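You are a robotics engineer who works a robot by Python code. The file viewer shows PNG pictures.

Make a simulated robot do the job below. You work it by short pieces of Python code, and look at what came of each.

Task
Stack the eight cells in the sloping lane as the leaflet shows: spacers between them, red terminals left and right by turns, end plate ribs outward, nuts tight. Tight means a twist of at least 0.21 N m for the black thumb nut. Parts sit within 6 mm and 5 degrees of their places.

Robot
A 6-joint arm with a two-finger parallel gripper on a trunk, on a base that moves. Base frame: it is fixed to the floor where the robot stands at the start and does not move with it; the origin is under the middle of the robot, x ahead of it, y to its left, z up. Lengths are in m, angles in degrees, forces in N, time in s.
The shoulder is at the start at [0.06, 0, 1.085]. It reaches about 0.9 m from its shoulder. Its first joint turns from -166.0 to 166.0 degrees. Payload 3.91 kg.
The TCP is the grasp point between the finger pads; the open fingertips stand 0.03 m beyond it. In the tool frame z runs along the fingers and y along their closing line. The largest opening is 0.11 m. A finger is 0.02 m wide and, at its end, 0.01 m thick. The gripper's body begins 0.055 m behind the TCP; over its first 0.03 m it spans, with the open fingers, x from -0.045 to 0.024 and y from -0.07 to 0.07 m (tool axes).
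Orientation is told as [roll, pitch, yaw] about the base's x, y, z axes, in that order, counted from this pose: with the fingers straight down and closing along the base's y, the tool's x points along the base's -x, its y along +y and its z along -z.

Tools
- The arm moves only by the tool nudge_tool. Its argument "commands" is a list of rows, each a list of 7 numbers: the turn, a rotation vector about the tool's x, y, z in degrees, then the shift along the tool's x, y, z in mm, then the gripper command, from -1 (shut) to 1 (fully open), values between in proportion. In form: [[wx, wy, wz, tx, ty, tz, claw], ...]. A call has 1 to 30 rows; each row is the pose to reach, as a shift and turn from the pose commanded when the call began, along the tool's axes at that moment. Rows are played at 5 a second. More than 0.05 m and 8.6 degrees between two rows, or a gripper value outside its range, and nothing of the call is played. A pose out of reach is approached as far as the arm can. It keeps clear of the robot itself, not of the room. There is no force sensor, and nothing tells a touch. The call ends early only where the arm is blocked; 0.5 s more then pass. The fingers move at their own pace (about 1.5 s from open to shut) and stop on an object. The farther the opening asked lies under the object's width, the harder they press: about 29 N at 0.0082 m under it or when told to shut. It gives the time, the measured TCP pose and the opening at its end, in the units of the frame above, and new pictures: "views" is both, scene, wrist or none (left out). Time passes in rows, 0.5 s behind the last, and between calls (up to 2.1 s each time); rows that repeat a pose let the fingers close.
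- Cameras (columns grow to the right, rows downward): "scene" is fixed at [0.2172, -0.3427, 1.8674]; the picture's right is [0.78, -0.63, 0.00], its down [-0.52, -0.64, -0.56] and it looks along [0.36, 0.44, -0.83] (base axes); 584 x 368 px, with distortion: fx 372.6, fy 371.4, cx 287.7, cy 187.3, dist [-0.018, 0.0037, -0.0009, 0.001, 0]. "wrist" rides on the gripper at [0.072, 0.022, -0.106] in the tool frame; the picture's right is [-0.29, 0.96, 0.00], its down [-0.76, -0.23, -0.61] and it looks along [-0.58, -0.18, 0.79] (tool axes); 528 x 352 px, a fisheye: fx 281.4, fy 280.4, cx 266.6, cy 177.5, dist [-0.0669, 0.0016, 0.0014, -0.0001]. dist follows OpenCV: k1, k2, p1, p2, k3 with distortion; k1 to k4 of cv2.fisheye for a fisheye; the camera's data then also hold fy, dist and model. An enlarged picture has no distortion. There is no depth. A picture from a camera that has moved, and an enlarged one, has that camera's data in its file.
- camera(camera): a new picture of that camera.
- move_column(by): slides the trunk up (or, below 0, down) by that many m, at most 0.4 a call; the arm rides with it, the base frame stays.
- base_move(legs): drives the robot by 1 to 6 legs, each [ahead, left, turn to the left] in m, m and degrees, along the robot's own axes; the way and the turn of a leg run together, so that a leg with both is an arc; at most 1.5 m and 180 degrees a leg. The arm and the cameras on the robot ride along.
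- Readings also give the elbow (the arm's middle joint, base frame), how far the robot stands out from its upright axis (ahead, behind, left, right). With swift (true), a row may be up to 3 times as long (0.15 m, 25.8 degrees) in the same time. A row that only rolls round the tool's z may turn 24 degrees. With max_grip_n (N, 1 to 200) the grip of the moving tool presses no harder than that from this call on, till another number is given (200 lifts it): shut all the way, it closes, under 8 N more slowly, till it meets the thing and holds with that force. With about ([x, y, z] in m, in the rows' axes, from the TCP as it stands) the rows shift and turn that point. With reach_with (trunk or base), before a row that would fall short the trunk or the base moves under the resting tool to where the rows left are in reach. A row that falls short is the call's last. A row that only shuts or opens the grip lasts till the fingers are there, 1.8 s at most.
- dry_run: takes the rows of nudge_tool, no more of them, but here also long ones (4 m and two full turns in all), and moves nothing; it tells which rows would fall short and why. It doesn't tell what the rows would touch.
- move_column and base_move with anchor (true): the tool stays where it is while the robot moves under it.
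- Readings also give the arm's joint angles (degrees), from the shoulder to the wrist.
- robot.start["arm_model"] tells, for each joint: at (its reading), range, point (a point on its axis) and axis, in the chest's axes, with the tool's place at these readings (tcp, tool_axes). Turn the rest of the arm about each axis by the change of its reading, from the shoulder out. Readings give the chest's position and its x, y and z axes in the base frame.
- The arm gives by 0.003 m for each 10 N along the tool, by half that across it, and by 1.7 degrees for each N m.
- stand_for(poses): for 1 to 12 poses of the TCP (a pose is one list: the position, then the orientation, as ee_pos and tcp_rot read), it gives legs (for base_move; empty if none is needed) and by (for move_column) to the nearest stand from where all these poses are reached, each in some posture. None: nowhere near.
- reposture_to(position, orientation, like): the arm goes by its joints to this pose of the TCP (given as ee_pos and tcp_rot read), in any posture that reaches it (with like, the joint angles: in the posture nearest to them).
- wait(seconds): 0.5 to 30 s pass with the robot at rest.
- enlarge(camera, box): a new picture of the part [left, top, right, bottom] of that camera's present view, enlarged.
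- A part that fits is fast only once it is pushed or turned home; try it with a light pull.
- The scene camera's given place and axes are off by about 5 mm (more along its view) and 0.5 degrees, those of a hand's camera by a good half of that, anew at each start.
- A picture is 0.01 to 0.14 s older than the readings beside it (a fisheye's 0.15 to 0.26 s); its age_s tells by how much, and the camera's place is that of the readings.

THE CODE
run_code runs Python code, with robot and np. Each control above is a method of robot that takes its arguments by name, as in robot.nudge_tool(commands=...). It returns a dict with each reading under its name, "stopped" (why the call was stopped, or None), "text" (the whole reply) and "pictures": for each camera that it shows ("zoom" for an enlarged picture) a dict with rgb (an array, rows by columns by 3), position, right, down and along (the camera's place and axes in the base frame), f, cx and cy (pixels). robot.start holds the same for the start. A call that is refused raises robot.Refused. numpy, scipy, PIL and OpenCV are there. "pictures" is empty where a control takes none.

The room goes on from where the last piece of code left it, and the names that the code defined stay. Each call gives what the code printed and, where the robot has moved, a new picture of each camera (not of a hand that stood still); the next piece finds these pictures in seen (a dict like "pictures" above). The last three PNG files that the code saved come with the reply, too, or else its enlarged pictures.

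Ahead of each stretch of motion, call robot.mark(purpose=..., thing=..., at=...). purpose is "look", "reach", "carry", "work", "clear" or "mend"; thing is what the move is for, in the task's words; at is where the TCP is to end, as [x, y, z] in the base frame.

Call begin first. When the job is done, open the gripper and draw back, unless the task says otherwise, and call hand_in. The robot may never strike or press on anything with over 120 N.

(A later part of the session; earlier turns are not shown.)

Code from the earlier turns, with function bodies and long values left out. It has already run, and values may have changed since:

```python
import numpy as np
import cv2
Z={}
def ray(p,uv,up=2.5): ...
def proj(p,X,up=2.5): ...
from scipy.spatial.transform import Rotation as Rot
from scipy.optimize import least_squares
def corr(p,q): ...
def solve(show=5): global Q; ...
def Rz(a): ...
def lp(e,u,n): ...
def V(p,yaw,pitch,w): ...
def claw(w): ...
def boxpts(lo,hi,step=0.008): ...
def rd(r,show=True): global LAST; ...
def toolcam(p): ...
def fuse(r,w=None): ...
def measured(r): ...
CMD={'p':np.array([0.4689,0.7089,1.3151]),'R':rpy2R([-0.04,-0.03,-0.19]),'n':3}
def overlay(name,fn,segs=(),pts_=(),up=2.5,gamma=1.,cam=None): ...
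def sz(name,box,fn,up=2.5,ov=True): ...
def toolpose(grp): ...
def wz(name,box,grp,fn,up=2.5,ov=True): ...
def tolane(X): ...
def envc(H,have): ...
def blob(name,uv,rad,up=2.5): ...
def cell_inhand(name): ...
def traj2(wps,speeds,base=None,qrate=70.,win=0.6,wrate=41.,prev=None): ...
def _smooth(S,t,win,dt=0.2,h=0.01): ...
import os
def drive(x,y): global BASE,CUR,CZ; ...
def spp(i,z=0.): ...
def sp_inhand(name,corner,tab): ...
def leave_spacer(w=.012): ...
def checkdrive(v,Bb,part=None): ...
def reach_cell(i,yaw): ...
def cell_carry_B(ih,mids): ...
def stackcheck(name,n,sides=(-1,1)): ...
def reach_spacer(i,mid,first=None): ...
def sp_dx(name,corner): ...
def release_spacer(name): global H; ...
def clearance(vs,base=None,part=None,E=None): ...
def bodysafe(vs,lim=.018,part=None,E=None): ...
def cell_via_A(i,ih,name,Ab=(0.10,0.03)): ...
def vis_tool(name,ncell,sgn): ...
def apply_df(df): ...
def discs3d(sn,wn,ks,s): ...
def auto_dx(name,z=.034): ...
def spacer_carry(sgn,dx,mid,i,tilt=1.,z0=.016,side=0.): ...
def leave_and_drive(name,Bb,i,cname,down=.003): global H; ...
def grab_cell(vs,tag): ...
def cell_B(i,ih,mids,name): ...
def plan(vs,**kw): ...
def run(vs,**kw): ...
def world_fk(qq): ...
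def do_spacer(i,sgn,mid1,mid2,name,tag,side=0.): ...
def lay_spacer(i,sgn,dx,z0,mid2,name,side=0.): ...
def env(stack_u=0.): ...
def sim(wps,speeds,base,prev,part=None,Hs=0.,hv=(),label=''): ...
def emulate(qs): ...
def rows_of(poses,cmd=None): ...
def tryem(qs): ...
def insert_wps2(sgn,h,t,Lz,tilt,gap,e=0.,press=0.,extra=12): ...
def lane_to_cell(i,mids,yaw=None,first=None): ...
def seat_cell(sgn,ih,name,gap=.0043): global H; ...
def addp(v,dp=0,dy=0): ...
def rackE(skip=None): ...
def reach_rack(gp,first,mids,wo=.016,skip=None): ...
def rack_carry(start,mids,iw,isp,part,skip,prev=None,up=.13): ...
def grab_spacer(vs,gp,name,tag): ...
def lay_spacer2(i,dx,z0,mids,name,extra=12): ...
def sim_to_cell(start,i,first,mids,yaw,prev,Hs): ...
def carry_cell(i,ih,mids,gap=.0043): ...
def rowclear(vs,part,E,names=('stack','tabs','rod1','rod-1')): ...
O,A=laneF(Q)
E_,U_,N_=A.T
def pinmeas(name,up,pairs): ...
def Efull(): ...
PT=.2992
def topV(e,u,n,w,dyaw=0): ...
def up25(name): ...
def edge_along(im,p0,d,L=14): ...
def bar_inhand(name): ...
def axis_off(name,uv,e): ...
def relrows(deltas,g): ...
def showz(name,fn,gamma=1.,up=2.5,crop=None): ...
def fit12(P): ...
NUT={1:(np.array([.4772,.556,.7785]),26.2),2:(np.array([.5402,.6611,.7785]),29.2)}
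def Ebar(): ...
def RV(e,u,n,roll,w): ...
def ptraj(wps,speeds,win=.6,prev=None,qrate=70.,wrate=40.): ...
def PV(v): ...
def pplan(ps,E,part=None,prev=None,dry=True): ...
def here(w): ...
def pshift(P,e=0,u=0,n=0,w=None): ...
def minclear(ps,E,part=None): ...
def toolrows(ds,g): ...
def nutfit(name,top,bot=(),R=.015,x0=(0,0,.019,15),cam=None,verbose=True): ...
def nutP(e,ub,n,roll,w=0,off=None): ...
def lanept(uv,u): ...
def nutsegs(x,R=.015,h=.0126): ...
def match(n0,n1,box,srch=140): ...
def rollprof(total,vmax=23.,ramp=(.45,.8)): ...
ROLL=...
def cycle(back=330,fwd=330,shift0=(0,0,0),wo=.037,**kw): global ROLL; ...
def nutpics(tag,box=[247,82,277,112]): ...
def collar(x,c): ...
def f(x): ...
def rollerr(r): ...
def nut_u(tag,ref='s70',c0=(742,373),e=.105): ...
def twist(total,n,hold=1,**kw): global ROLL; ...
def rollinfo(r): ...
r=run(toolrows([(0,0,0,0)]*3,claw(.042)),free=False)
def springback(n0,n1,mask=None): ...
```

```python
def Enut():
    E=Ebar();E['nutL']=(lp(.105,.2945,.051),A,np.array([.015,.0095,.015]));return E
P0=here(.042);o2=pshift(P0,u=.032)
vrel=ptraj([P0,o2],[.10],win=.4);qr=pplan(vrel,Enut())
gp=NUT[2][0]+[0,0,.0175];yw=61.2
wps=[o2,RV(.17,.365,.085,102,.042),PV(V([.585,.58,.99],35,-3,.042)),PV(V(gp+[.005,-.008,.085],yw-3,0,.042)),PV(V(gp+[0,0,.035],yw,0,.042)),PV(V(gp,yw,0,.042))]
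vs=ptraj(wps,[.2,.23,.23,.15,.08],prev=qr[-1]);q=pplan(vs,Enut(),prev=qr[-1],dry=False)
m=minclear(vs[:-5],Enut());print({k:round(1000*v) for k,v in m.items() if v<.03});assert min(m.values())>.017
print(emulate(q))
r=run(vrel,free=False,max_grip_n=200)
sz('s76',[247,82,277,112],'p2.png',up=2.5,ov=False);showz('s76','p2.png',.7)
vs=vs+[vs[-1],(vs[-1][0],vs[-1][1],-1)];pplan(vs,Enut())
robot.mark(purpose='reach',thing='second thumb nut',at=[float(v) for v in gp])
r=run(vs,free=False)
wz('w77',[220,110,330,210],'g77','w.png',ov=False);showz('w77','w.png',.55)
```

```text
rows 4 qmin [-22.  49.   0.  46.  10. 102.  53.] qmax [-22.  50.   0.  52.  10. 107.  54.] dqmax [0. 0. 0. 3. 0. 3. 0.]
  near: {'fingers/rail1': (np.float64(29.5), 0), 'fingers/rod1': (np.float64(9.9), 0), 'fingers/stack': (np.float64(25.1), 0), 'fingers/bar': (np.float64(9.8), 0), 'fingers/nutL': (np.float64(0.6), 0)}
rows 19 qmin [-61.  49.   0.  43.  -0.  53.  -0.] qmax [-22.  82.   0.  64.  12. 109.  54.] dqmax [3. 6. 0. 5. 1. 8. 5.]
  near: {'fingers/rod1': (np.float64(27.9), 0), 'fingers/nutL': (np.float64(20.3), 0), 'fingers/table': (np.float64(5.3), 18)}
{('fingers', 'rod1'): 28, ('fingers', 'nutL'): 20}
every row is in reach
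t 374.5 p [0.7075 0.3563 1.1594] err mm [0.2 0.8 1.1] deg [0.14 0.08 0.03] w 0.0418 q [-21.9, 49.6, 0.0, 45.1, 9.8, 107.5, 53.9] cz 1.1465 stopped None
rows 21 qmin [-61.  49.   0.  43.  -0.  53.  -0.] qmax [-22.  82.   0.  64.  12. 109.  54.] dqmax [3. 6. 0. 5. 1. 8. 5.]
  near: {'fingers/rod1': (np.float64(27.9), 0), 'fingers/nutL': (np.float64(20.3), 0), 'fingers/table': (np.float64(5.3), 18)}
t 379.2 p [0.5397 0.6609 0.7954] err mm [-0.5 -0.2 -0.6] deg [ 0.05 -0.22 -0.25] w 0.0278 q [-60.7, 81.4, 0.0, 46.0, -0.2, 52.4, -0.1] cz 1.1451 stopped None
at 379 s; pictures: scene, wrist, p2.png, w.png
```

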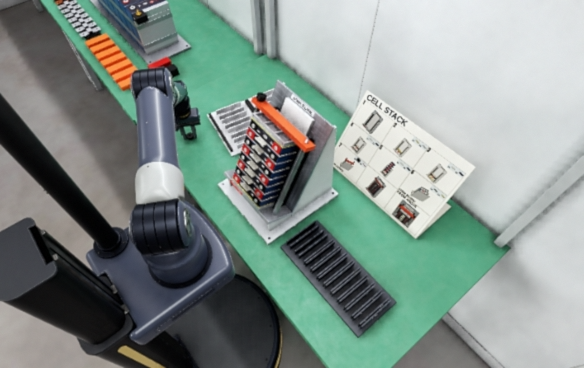

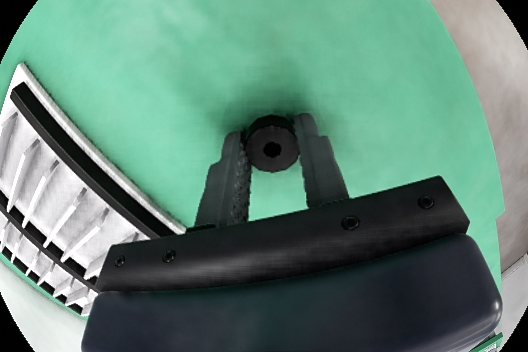

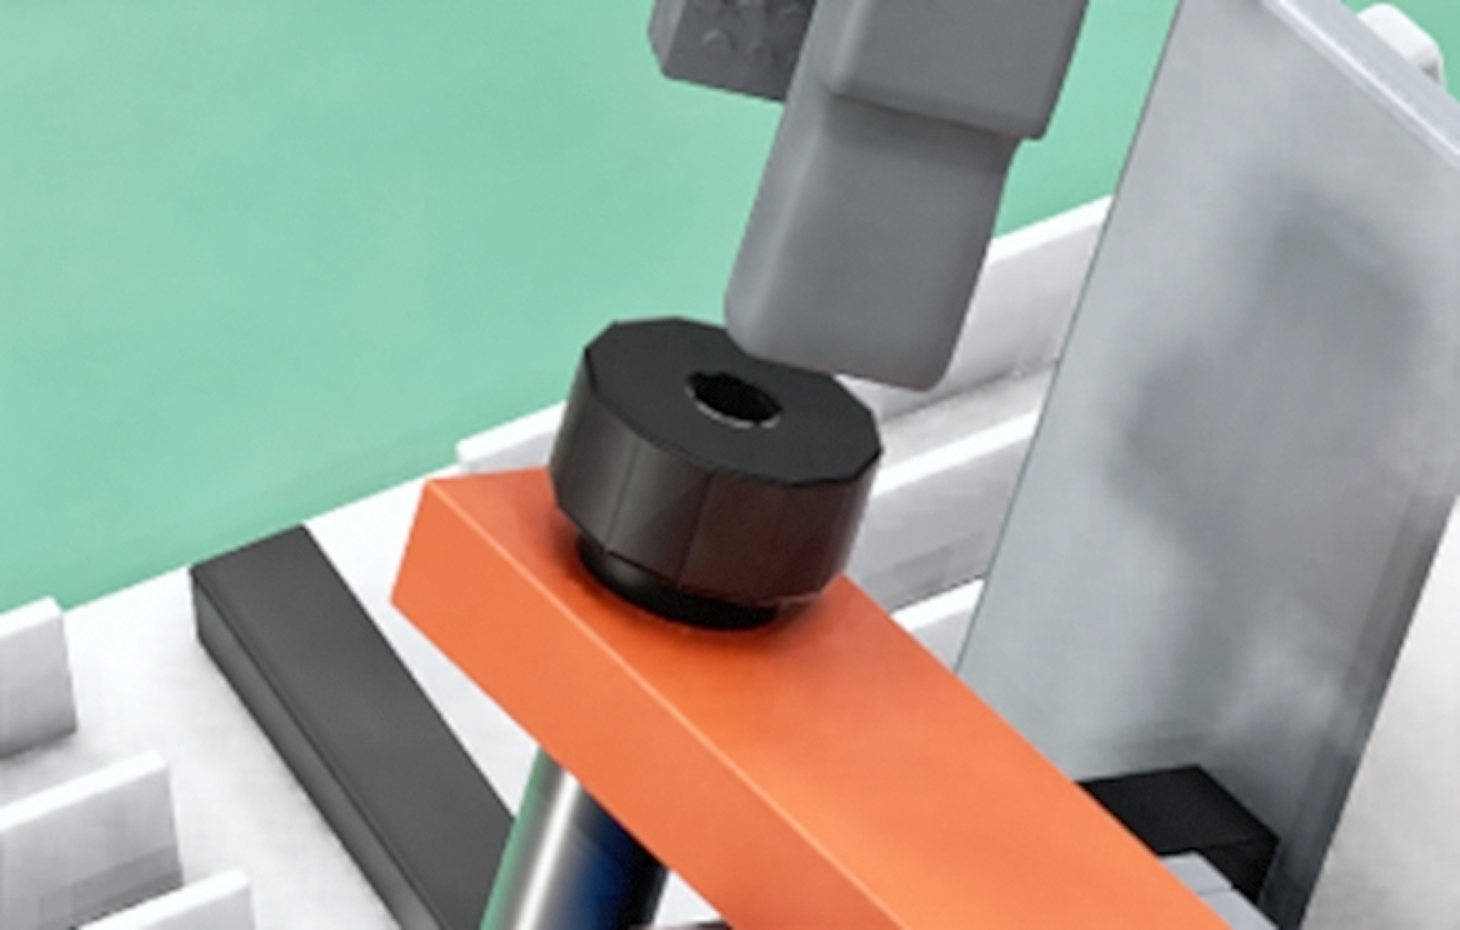

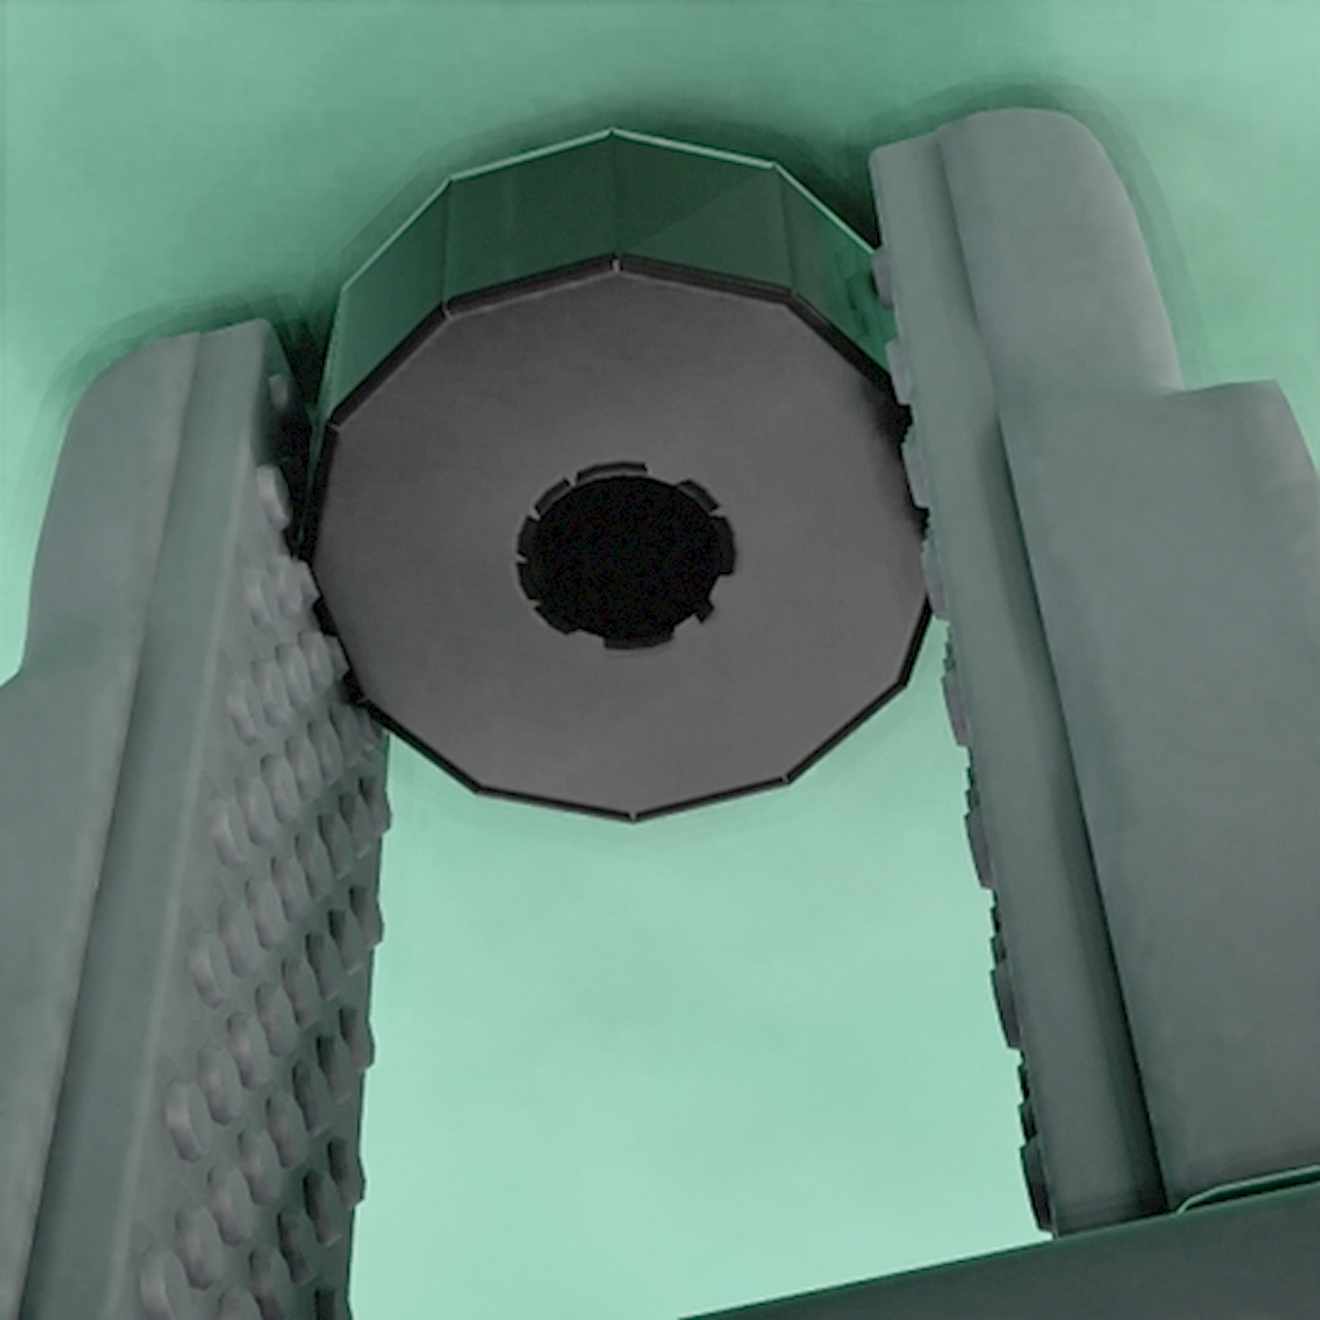

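```python
xin=nutfit('w77',[(616,254),(791,290),(907,684),(789,783),(634,823),(477,792),(331,420),(445,304)],[(612,128),(776,163),(450,179),(343,288)])
nx=np.array([xin[0],xin[1],0]);NB=xin[2]+.019;print(nx,NB)
nutpart=boxpts((-.014,-.014,xin[2]),(.014,.014,NB),.004)
P0=here(0);up=(P0[0]+[0,0,.05],P0[1],-1)
hovR=nutP(-.105,PT+.0025,.051,-78)
def between(f): return Rot.from_rotvec(f*Rot.from_matrix(hovR[1]@P0[1].T).as_rotvec()).as_matrix()@P0[1]
ps=ptraj([P0,up,(np.array([.57,.55,1.06]),between(.4),-1),(lp(.13,PT+.04+NB,.105),between(.68),-1),nutP(-.07,PT+.032,.06,-75),nutP(-.105,PT+.018,.0512,-78),hovR],[.16,.23,.23,.23,.13,.06])
ps+=[ps[-1]]
q=pplan(ps,Enut(),part=nutpart);m=minclear(ps[3:-7],Enut(),nutpart);print({k:round(1000*v) for k,v in m.items() if v<.03})
assert min(m.values())>.015
robot.mark(purpose='carry',thing='second thumb nut',at=[float(v) for v in nutP(-.105,PT-.008,.051,-78)[0]])
r=run(ps);ROLL=-78
print(tolane(measured(r)[0]).round(1),tolane(hovR[0]).round(1))
wz('w78',[170,40,380,220],'g78','w.png',ov=False);showz('w78','w.png',.7)
BR=[290,113,320,143]
sz('s78',BR,'p2.png',up=2.5,ov=False);showz('s78','p2.png',.7)
```

```text
R 0.015 x -0.39 y -0.06 z 17.06 ang 14.47 h 12.7 rms 1.3
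[-0.0004 -0.0001  0.    ] 0.036059664687669316
rows 24 qmin [ -61.   38.    0.   46.   -0.   53. -166.] qmax [ -1.  81.   0.  69.  13. 105.  -1.] dqmax [ 5.  6.  0.  5.  3.  6. 11.]
  near: {'fingers/table': (np.float64(7.0), 0), 'part/table': (np.float64(0.9), 0), 'part/rod-1': (np.float64(3.8), 22), 'fingers/rod-1': (np.float64(9.8), 22), 'fingers/bar': (np.float64(23.3), 22), 'part/bar': (np.float64(17.2), 22)}
{}
t 384.1 p [0.6977 0.1445 1.1436] err mm [-0.2 -0.8  0.2] deg [-0.09  0.28  0.1 ] w 0.0278 q [-1.2, 41.3, 0.0, 62.2, 0.8, 100.9, -166.1] cz 1.1448 stopped None
[-106.   337.9   50.9] [-105.1  337.8   50.6]
at 384 s; pictures: scene, wrist, w.png, p2.png
```

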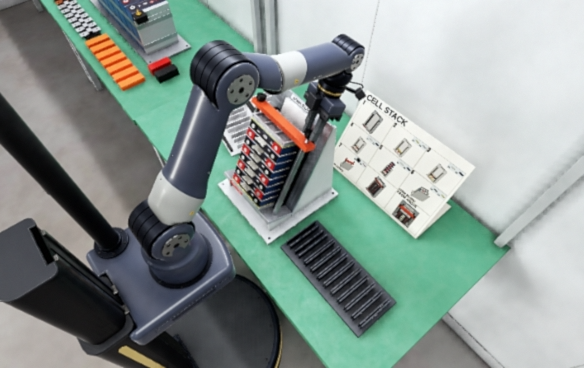

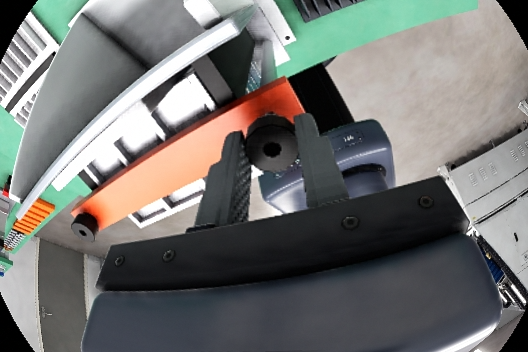

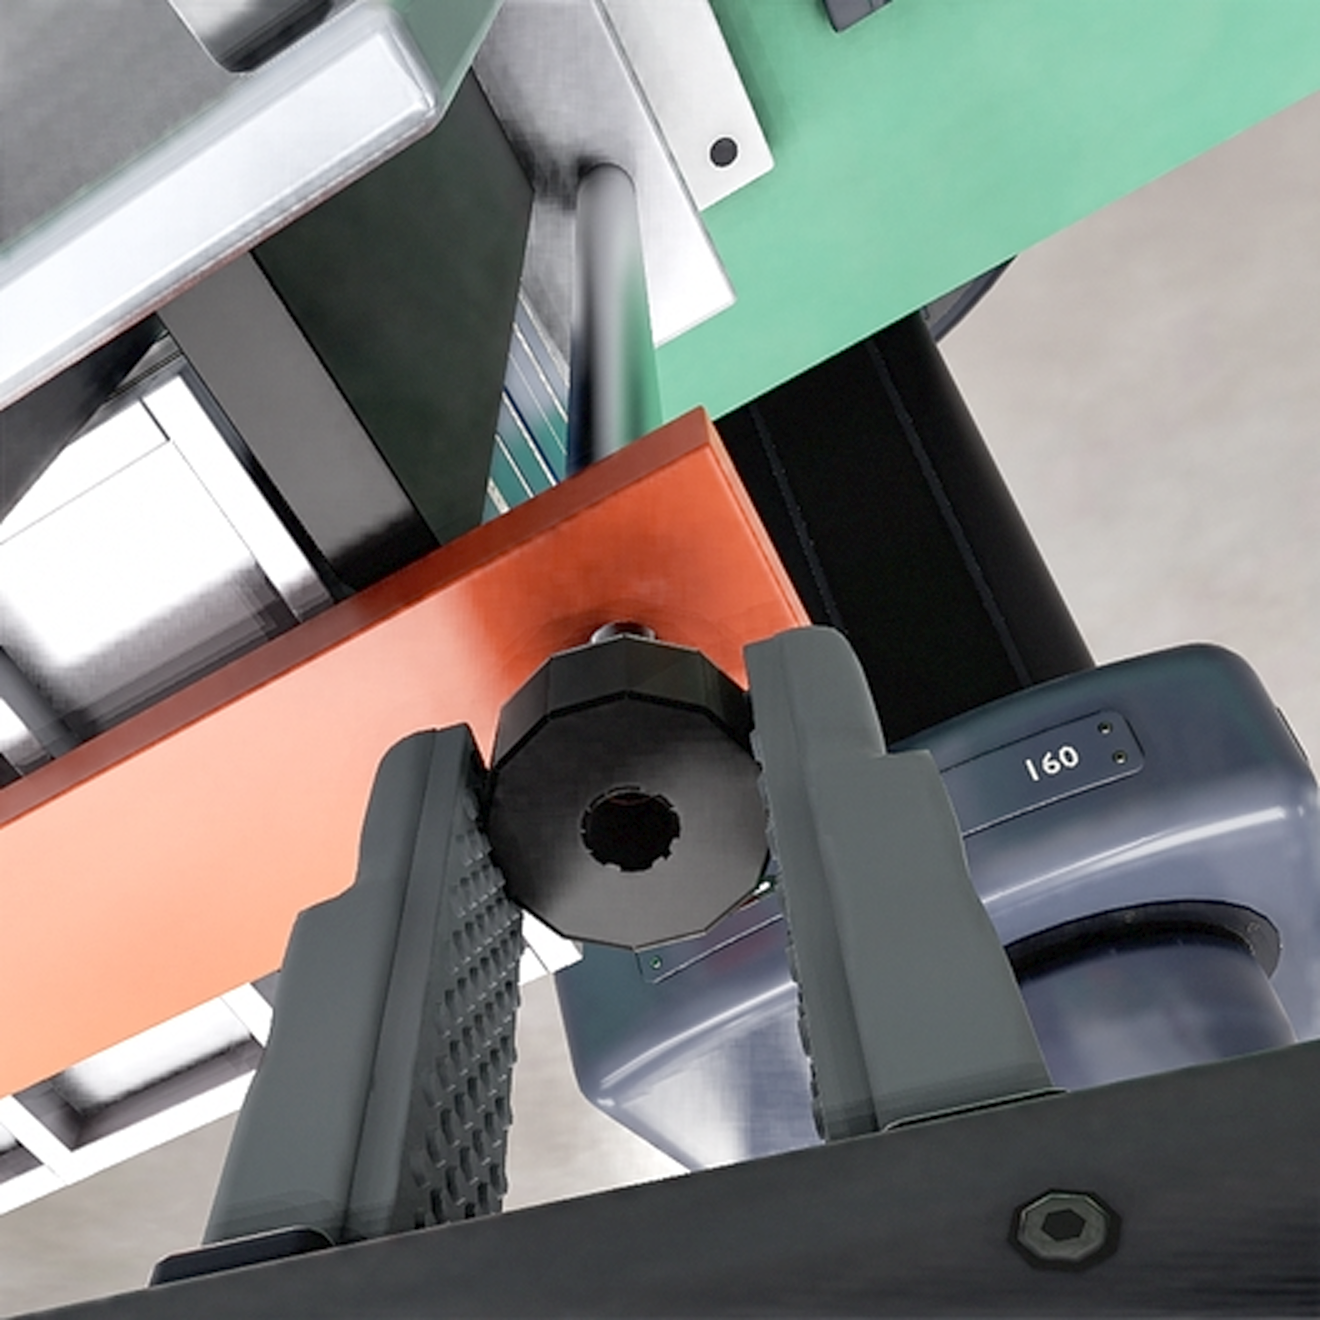

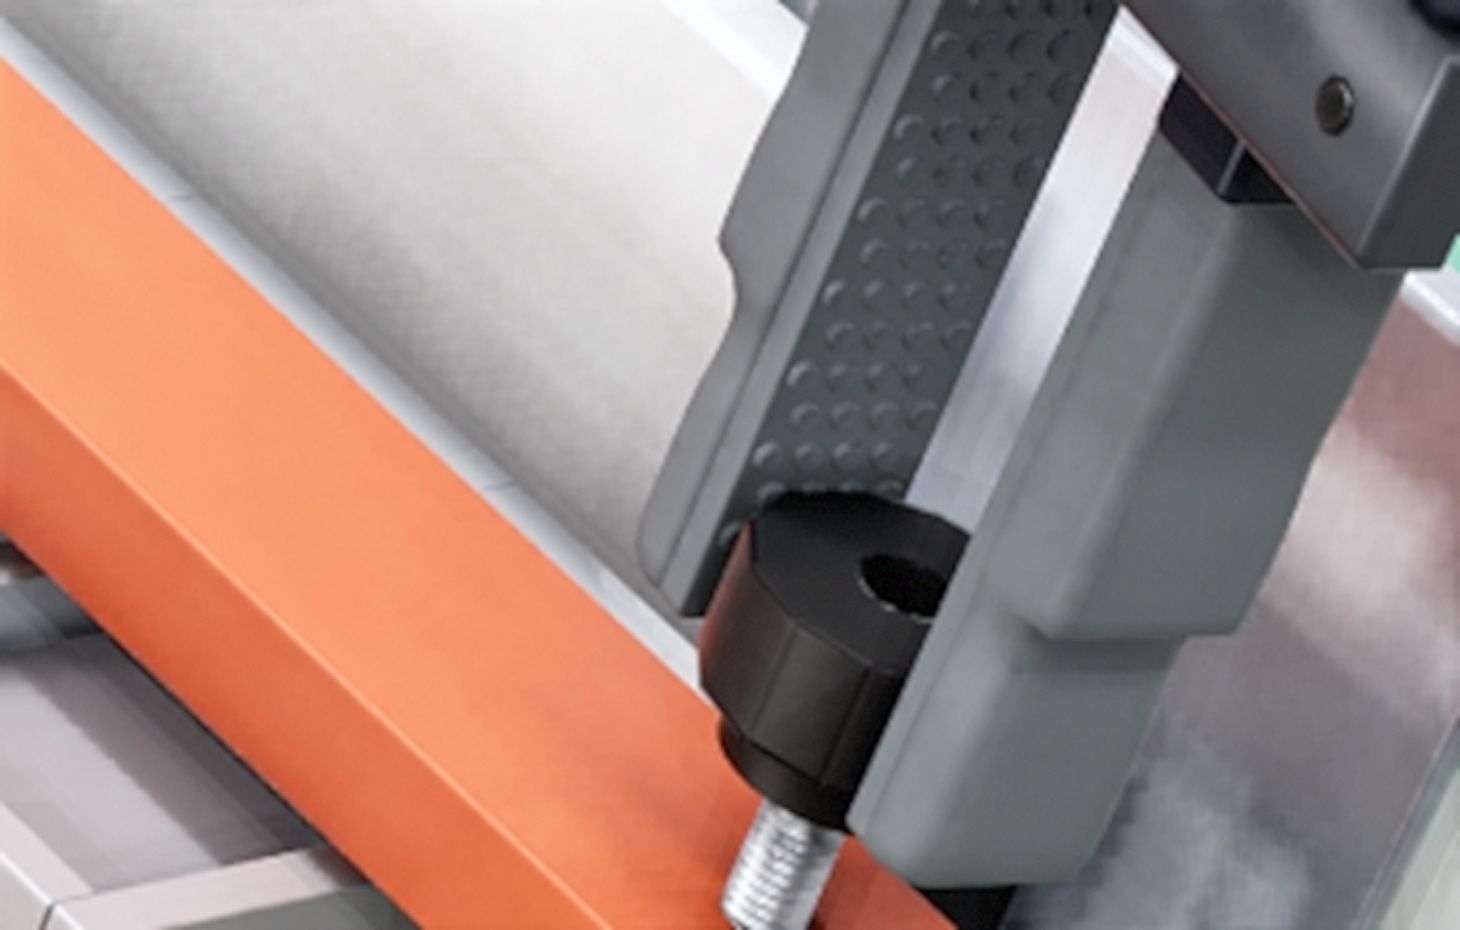

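```python
BR=[290,124,320,154];sz('s78b',BR,'p2.png',up=2.5,ov=False)
print('nut top',axis_off('s78',(909,586),-.105),' pin ref',axis_off('s58_pinR',(1293,507),-.105),'hole',axis_off('s63_pinR',(1081,703),-.105))
cw=corr(Z['w78'],Q);pt,Rt=toolpose('g78');im=up25('w78');rg=im[...,0]-im[...,1];g=im.mean(2)
fr=[edge_along(rg,(x,1097-x*128/278),(0,1))[0] for x in(20,100,180,250)]
bb=[edge_along(rg,(x,790-x*385/702),(0,1),8)[0] for x in(50,200,400,520,680)]
le=[edge_along(rg,(705+(y-407)*108/217,y),(1,0),6)[0] for y in(450,500,560,610)]
for u in(.2855,.2865):
    print(u,'front n',np.round([lanept(p,u)[2] for p in fr],1),'back(bottom) n',np.round([lanept(p,u-.0138)[2] for p in bb],1),'end(bottom) e',np.round([lanept(p,u-.0138)[0] for p in le],1),'top corner',lanept((708,443),u).round(1))
for y,xl,xr in((230,577,639),(300,573,648),(335,572,652)):
    l=edge_along(g,(xl,y),(1,0),6)[0];r_=edge_along(im[...,0],(xr,y),(1,0),6)[0]
    d=ray(cw,l)[1]+ray(cw,r_)[1];d/=np.linalg.norm(d);w=np.cross(U_,d);w/=np.linalg.norm(w)
    print('rod plane: nut is off by %.2f along'%(1000*(pt+Rt@np.r_[nx[:2],NB]-cw['position'])@w),(w@A).round(2),l,r_)
print('nut underside',tolane(pt+Rt@np.r_[nx[:2],NB]).round(1),'tilt',(Rt[:,2]@A*57.3).round(2))
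ring=[lp(-.105+.0105*np.cos(a),.302,.0512+.0105*np.sin(a)) for a in np.linspace(0,2*np.pi,40)]
overlay('s78b','p2.png',segs=list(zip(ring[:-1],ring[1:])),gamma=.55)
```

```text
nut top ('off -0.09 along', array([ 0.83, -0.  ,  0.56]), 'u 320.8')  pin ref ('off 0.25 along', array([ 0.83, -0.  ,  0.56]), 'u 298.2') hole ('off -0.88 along', array([ 0.83, -0.  ,  0.56]), 'u 285.1')
0.2855 front n [67.3 67.2 67.2 67.3] back(bottom) n [31.9 31.8 31.9 32.  32. ] end(bottom) e [-126.6 -126.6 -126.6 -126.6] top corner [-126.3  285.5   32. ]
0.2865 front n [66.8 66.6 66.7 66.8] back(bottom) n [31.6 31.5 31.6 31.7 31.7] end(bottom) e [-126.6 -126.7 -126.6 -126.7] top corner [-126.3  286.5   31.7]
rod plane: nut is off by 0.66 along [-0.89 -0.    0.45] [575.0445 230.    ] [639.5626 230.    ]
rod plane: nut is off by 0.63 along [-0.89  0.    0.45] [571.6199 300.    ] [647.5099 300.    ]
rod plane: nut is off by 0.60 along [-0.89  0.    0.45] [569.7494 335.    ] [651.8629 335.    ]
nut underside [-105.9  301.8   51.4] tilt [ -0.12 -57.3    0.28]
at 384 s; pictures: p2.png
```

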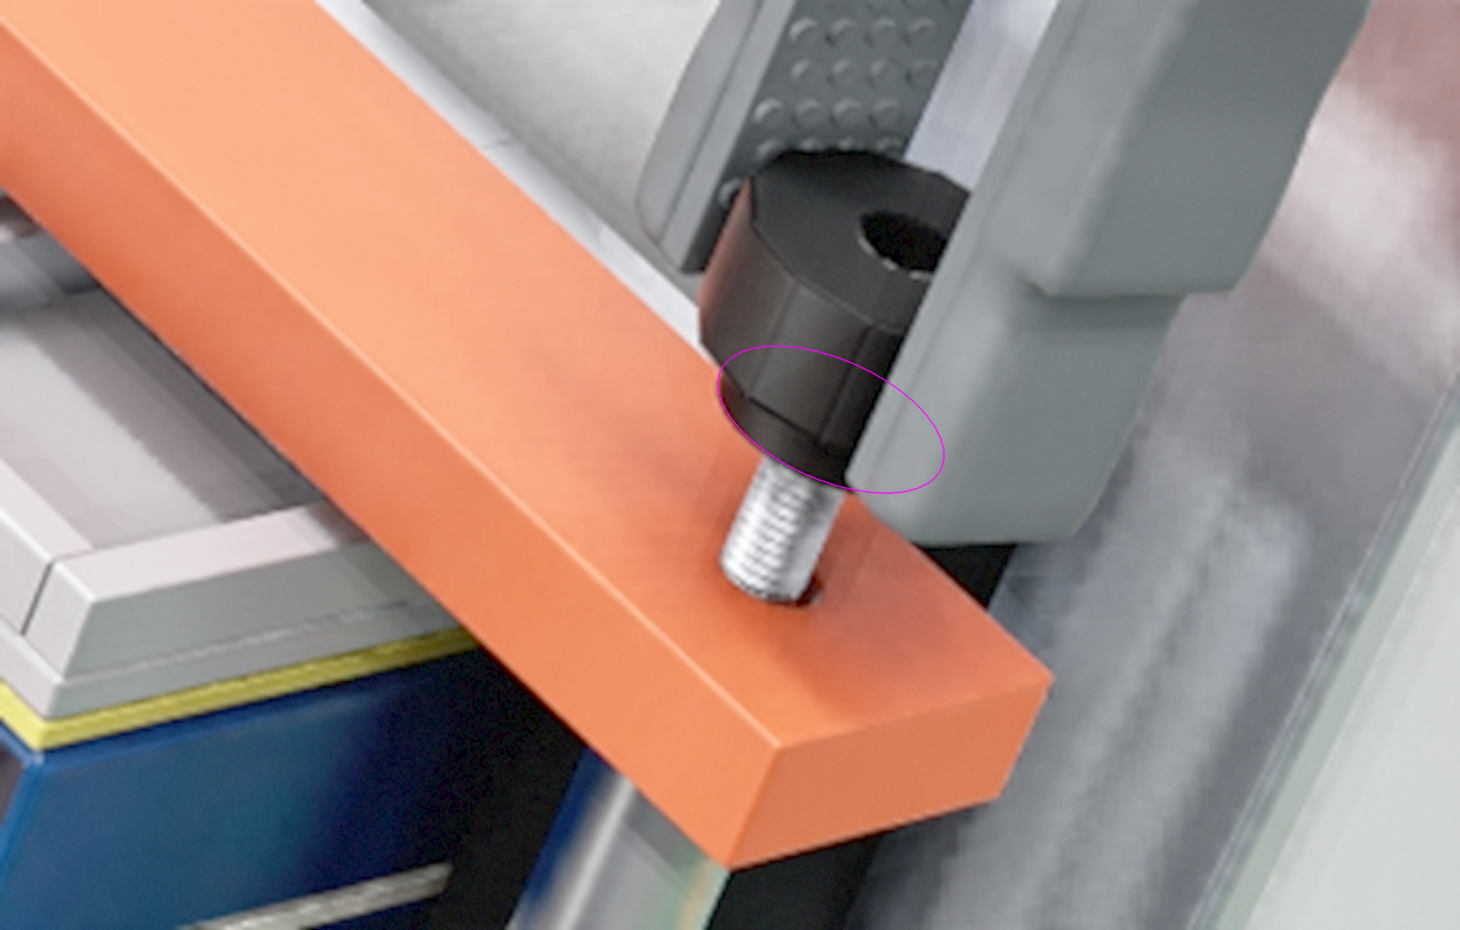

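```python
NUTNAME='second thumb nut'
ds=[(.0004,-.001,-.0002,0)]+[(.00055,u,-.0003,0) for u in(-.0035,-.007,-.010,-.012,-.013,-.013)]
r=run(relrows(ds,-1),free=False)
sz('s79',BR,'p1.png',up=2.5,ov=False);showz('s79','p1.png',.7)
d,v=match('s78b','s79',(750,170,915,400),200);a=axis_off('s79',np.array([909,243.5])+d,-.105);print(d,v,a,axis_off('s78b',(909,243.5),-.105))
u0=float(a[2][2:]);assert v>.85 and 308.6<u0<309.9 and r['width']>.026
rs=rollprof(330);ds=[(*(nx-Rz(a_)@nx),a_) for a_ in rs];ds+=[ds[-1]];ps=toolrows(ds,-1)
t=robot.dry_run(commands=rows_of(ps))['text'];assert t.startswith('every'),t
robot.mark(purpose='work',thing=NUTNAME,at=[float(v) for v in ps[-1][0]])
r=run(ps,free=False);ROLL+=330;rollinfo(r);print(tolane(measured(r)[0]).round(1),tolane(CMD['p']).round(1))
nutpics('80',BR)
```

```text
t 385.6 p [0.693  0.1448 1.133 ] err mm [ 0.3 -0.7  1.5] deg [-0.17  0.28 -0.08] w 0.0274 q [-1.3, 41.4, 0.0, 64.1, 0.8, 99.0, -165.8] cz 1.1449 stopped None
[-47.9836 108.3499] 0.984748125076294 ('off -0.07 along', array([ 0.83, -0.  ,  0.56]), 'u 309.2') ('off -0.09 along', array([ 0.83, -0.  ,  0.56]), 'u 320.8')
t 389.2 p [0.6929 0.1454 1.1311] err mm [ 0.1 -0.4 -0.4] deg [-0.11 -0.1  -0.19] w 0.0271 q [-1.3, 41.1, 0.0, 64.7, 0.9, 98.4, 164.3] cz 1.1447 stopped None
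roll err by source [0.22, 0.21, 0.22] fused 0.22
[-105.1  324.5   50.2] [-104.8  324.8   50.4]
at 389 s; pictures: scene, wrist, p1.png, p2.png, w.png
```

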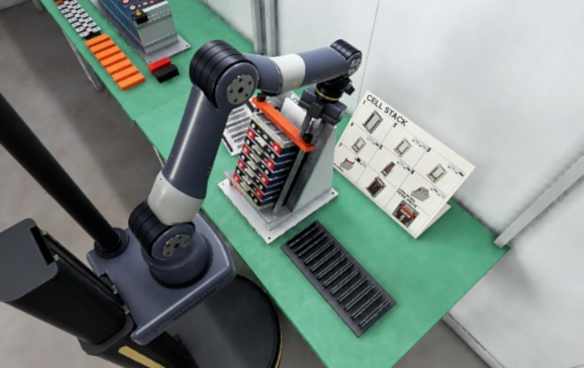

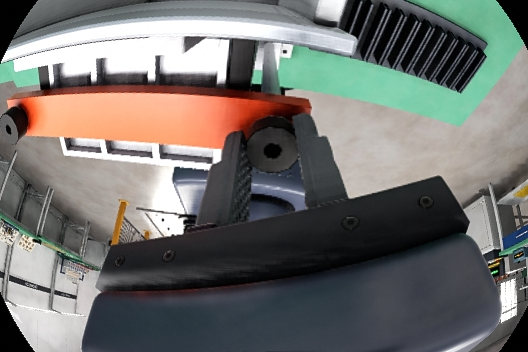

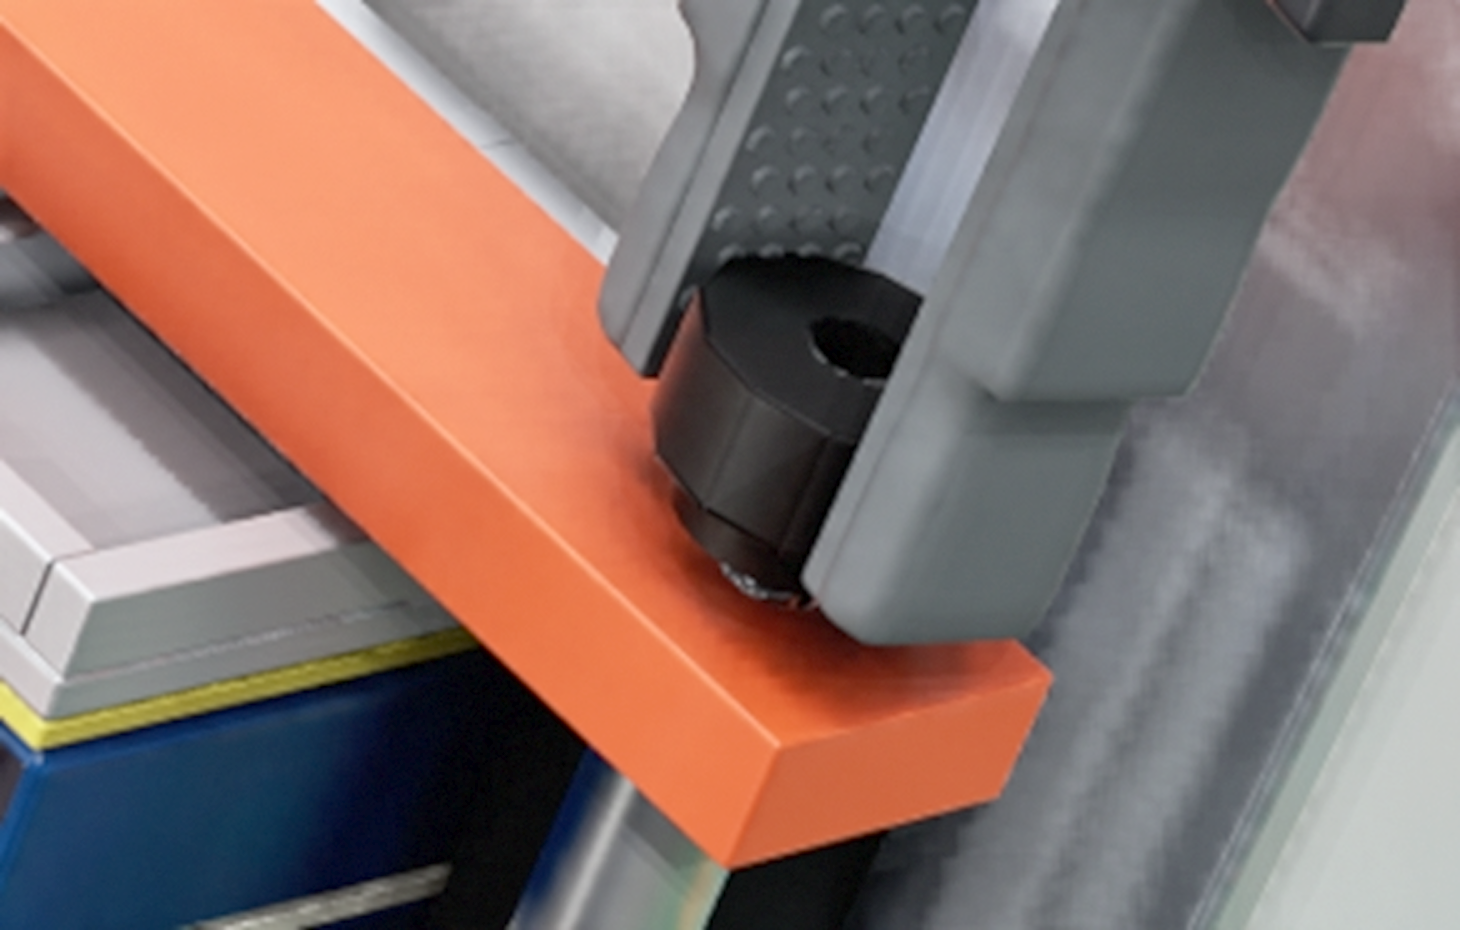

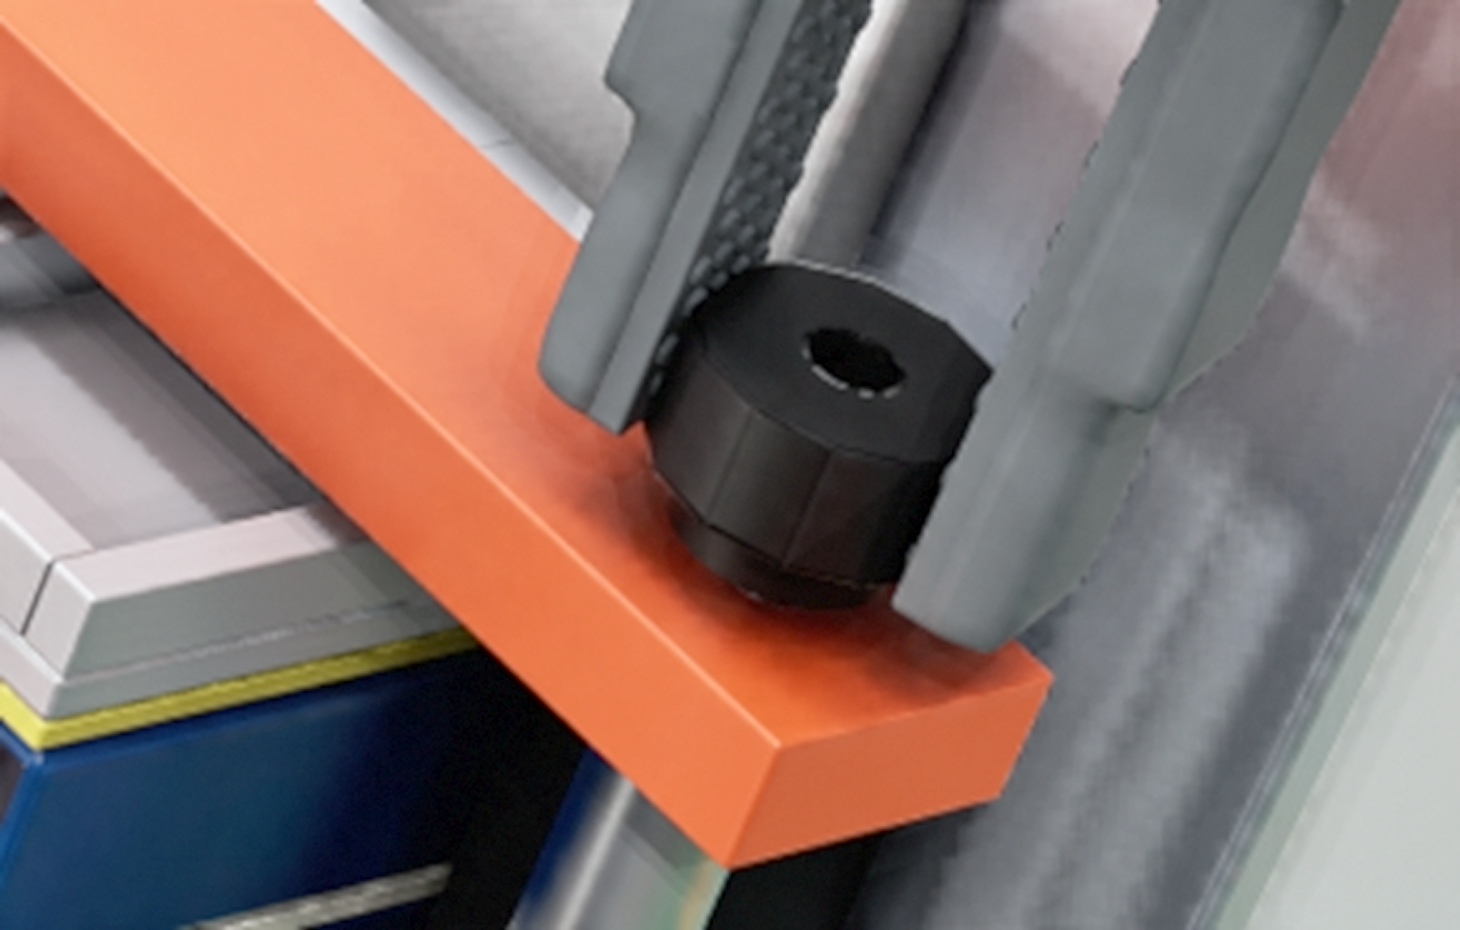

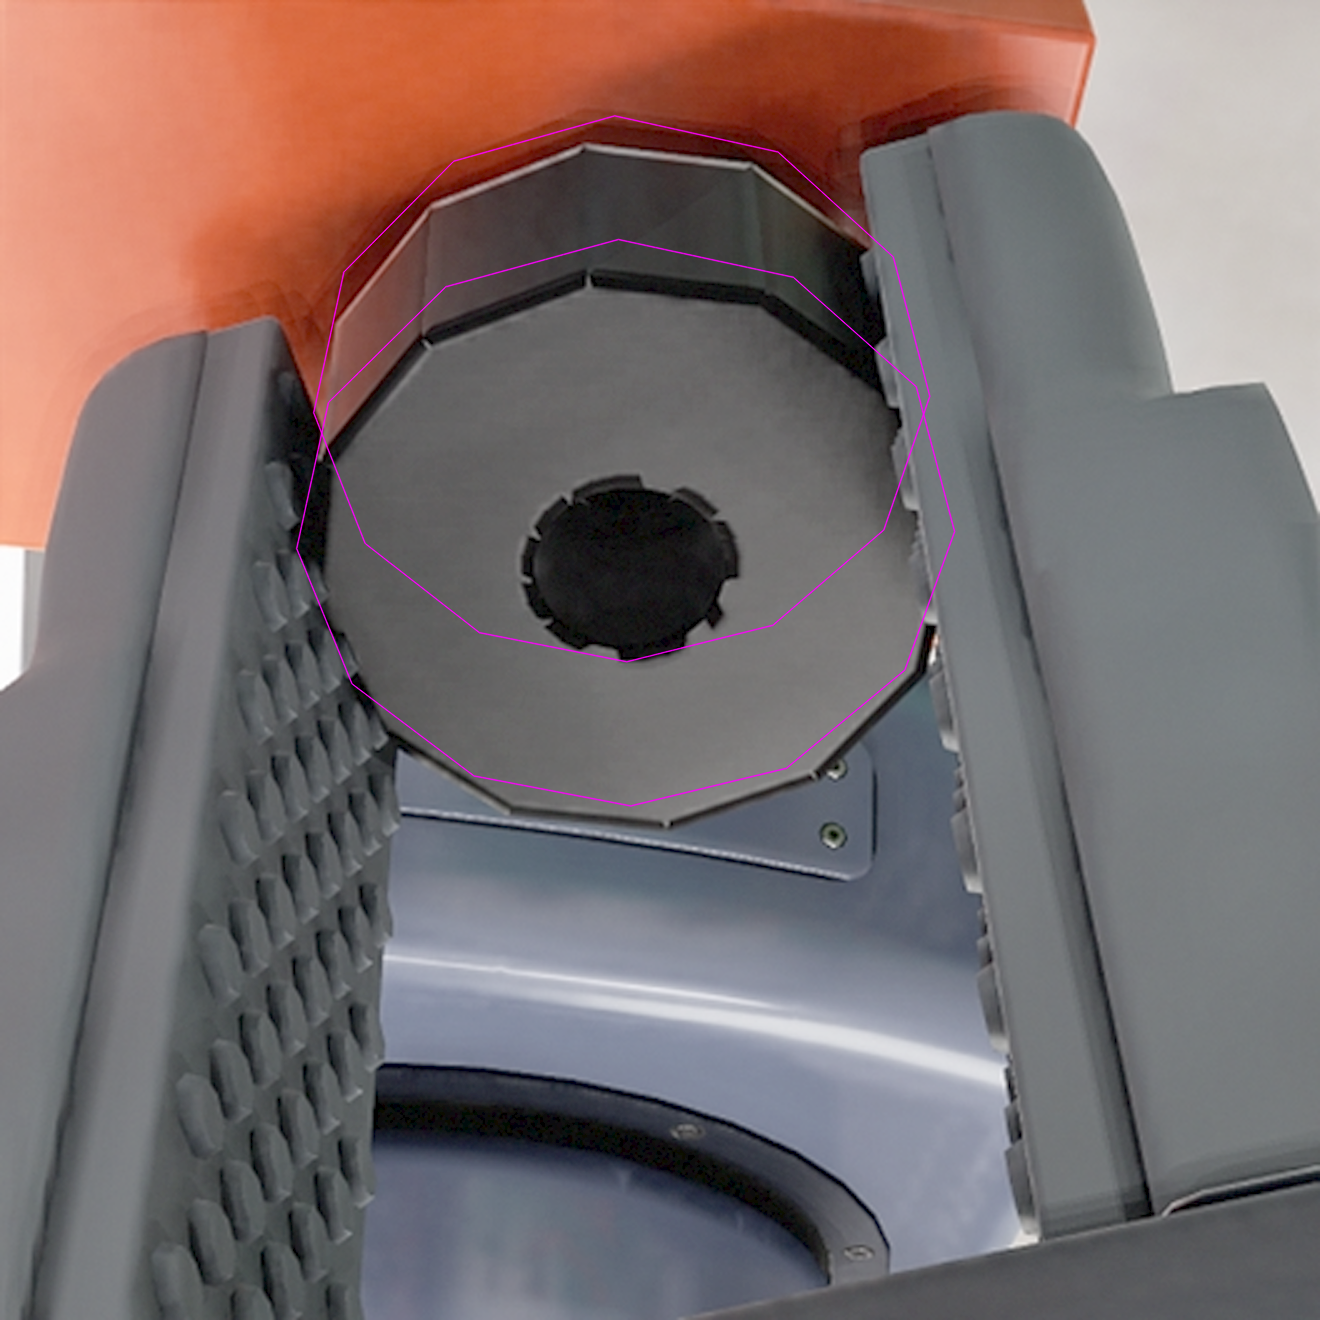

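```python
c80=(855,362);print(axis_off('s80',c80,-.105));ub=float(axis_off('s80',c80,-.105)[2][2:]);assert 307.6<ub<308.5
errs=[rollerr(LAST)]
for k,tag in enumerate(('81','82','83')):
    r=cycle(shift0=(CMD['R']@nx+U_*.0006) if k==0 else (0,0,0));nutpics(tag,BR);u=nut_u(tag,'s80',c80,-.105);errs.append(rollerr(r));print('roll err %.2f'%errs[-1])
    assert abs(u-(ub-1.146*(k+1)))<.4 and errs[-1]>-.2
```

```text
('off 0.06 along', array([ 0.83, -0.  ,  0.56]), 'u 308.1')
t 396.4 p [0.6919 0.1454 1.1319] err mm [-0.3 -0.3  0.8] deg [-0.06 -0.09 -0.02] w 0.0289 q [-1.3, 41.0, 0.0, 64.8, 0.8, 98.3, 164.1] cz 1.1448 stopped None
lane [-105.2  324.8   51.4] cmd [-104.8  324.3   50.8]
nut top off 0.10 along u 307.0 [849.9 372.2] match 0.90
roll err 0.04
t 403.9 p [0.6912 0.1448 1.1307] err mm [-0.5 -0.9  0.6] deg [-0.03  0.03 -0.18] w 0.0284 q [-1.2, 41.1, 0.0, 64.9, 0.9, 98.3, 164.2] cz 1.1448 stopped None
lane [-105.7  323.5   51.5] cmd [-104.8  323.1   50.8]
nut top off 0.05 along u 305.8 [845.8 383.2] match 0.94
roll err 0.18
t 411.2 p [0.6916 0.1449 1.1295] err mm [ 0.4 -0.8  0.5] deg [ 0.07 -0.2  -0.09] w 0.0269 q [-1.2, 41.0, 0.0, 65.2, 0.9, 97.9, 164.1] cz 1.1448 stopped None
lane [-105.6  322.5   50.7] cmd [-104.8  322.    50.8]
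nut top off 0.01 along u 304.7 [841.5 393.9] match 0.93
roll err 0.05
at 411 s; pictures: scene, wrist, p2.png, w.png
```

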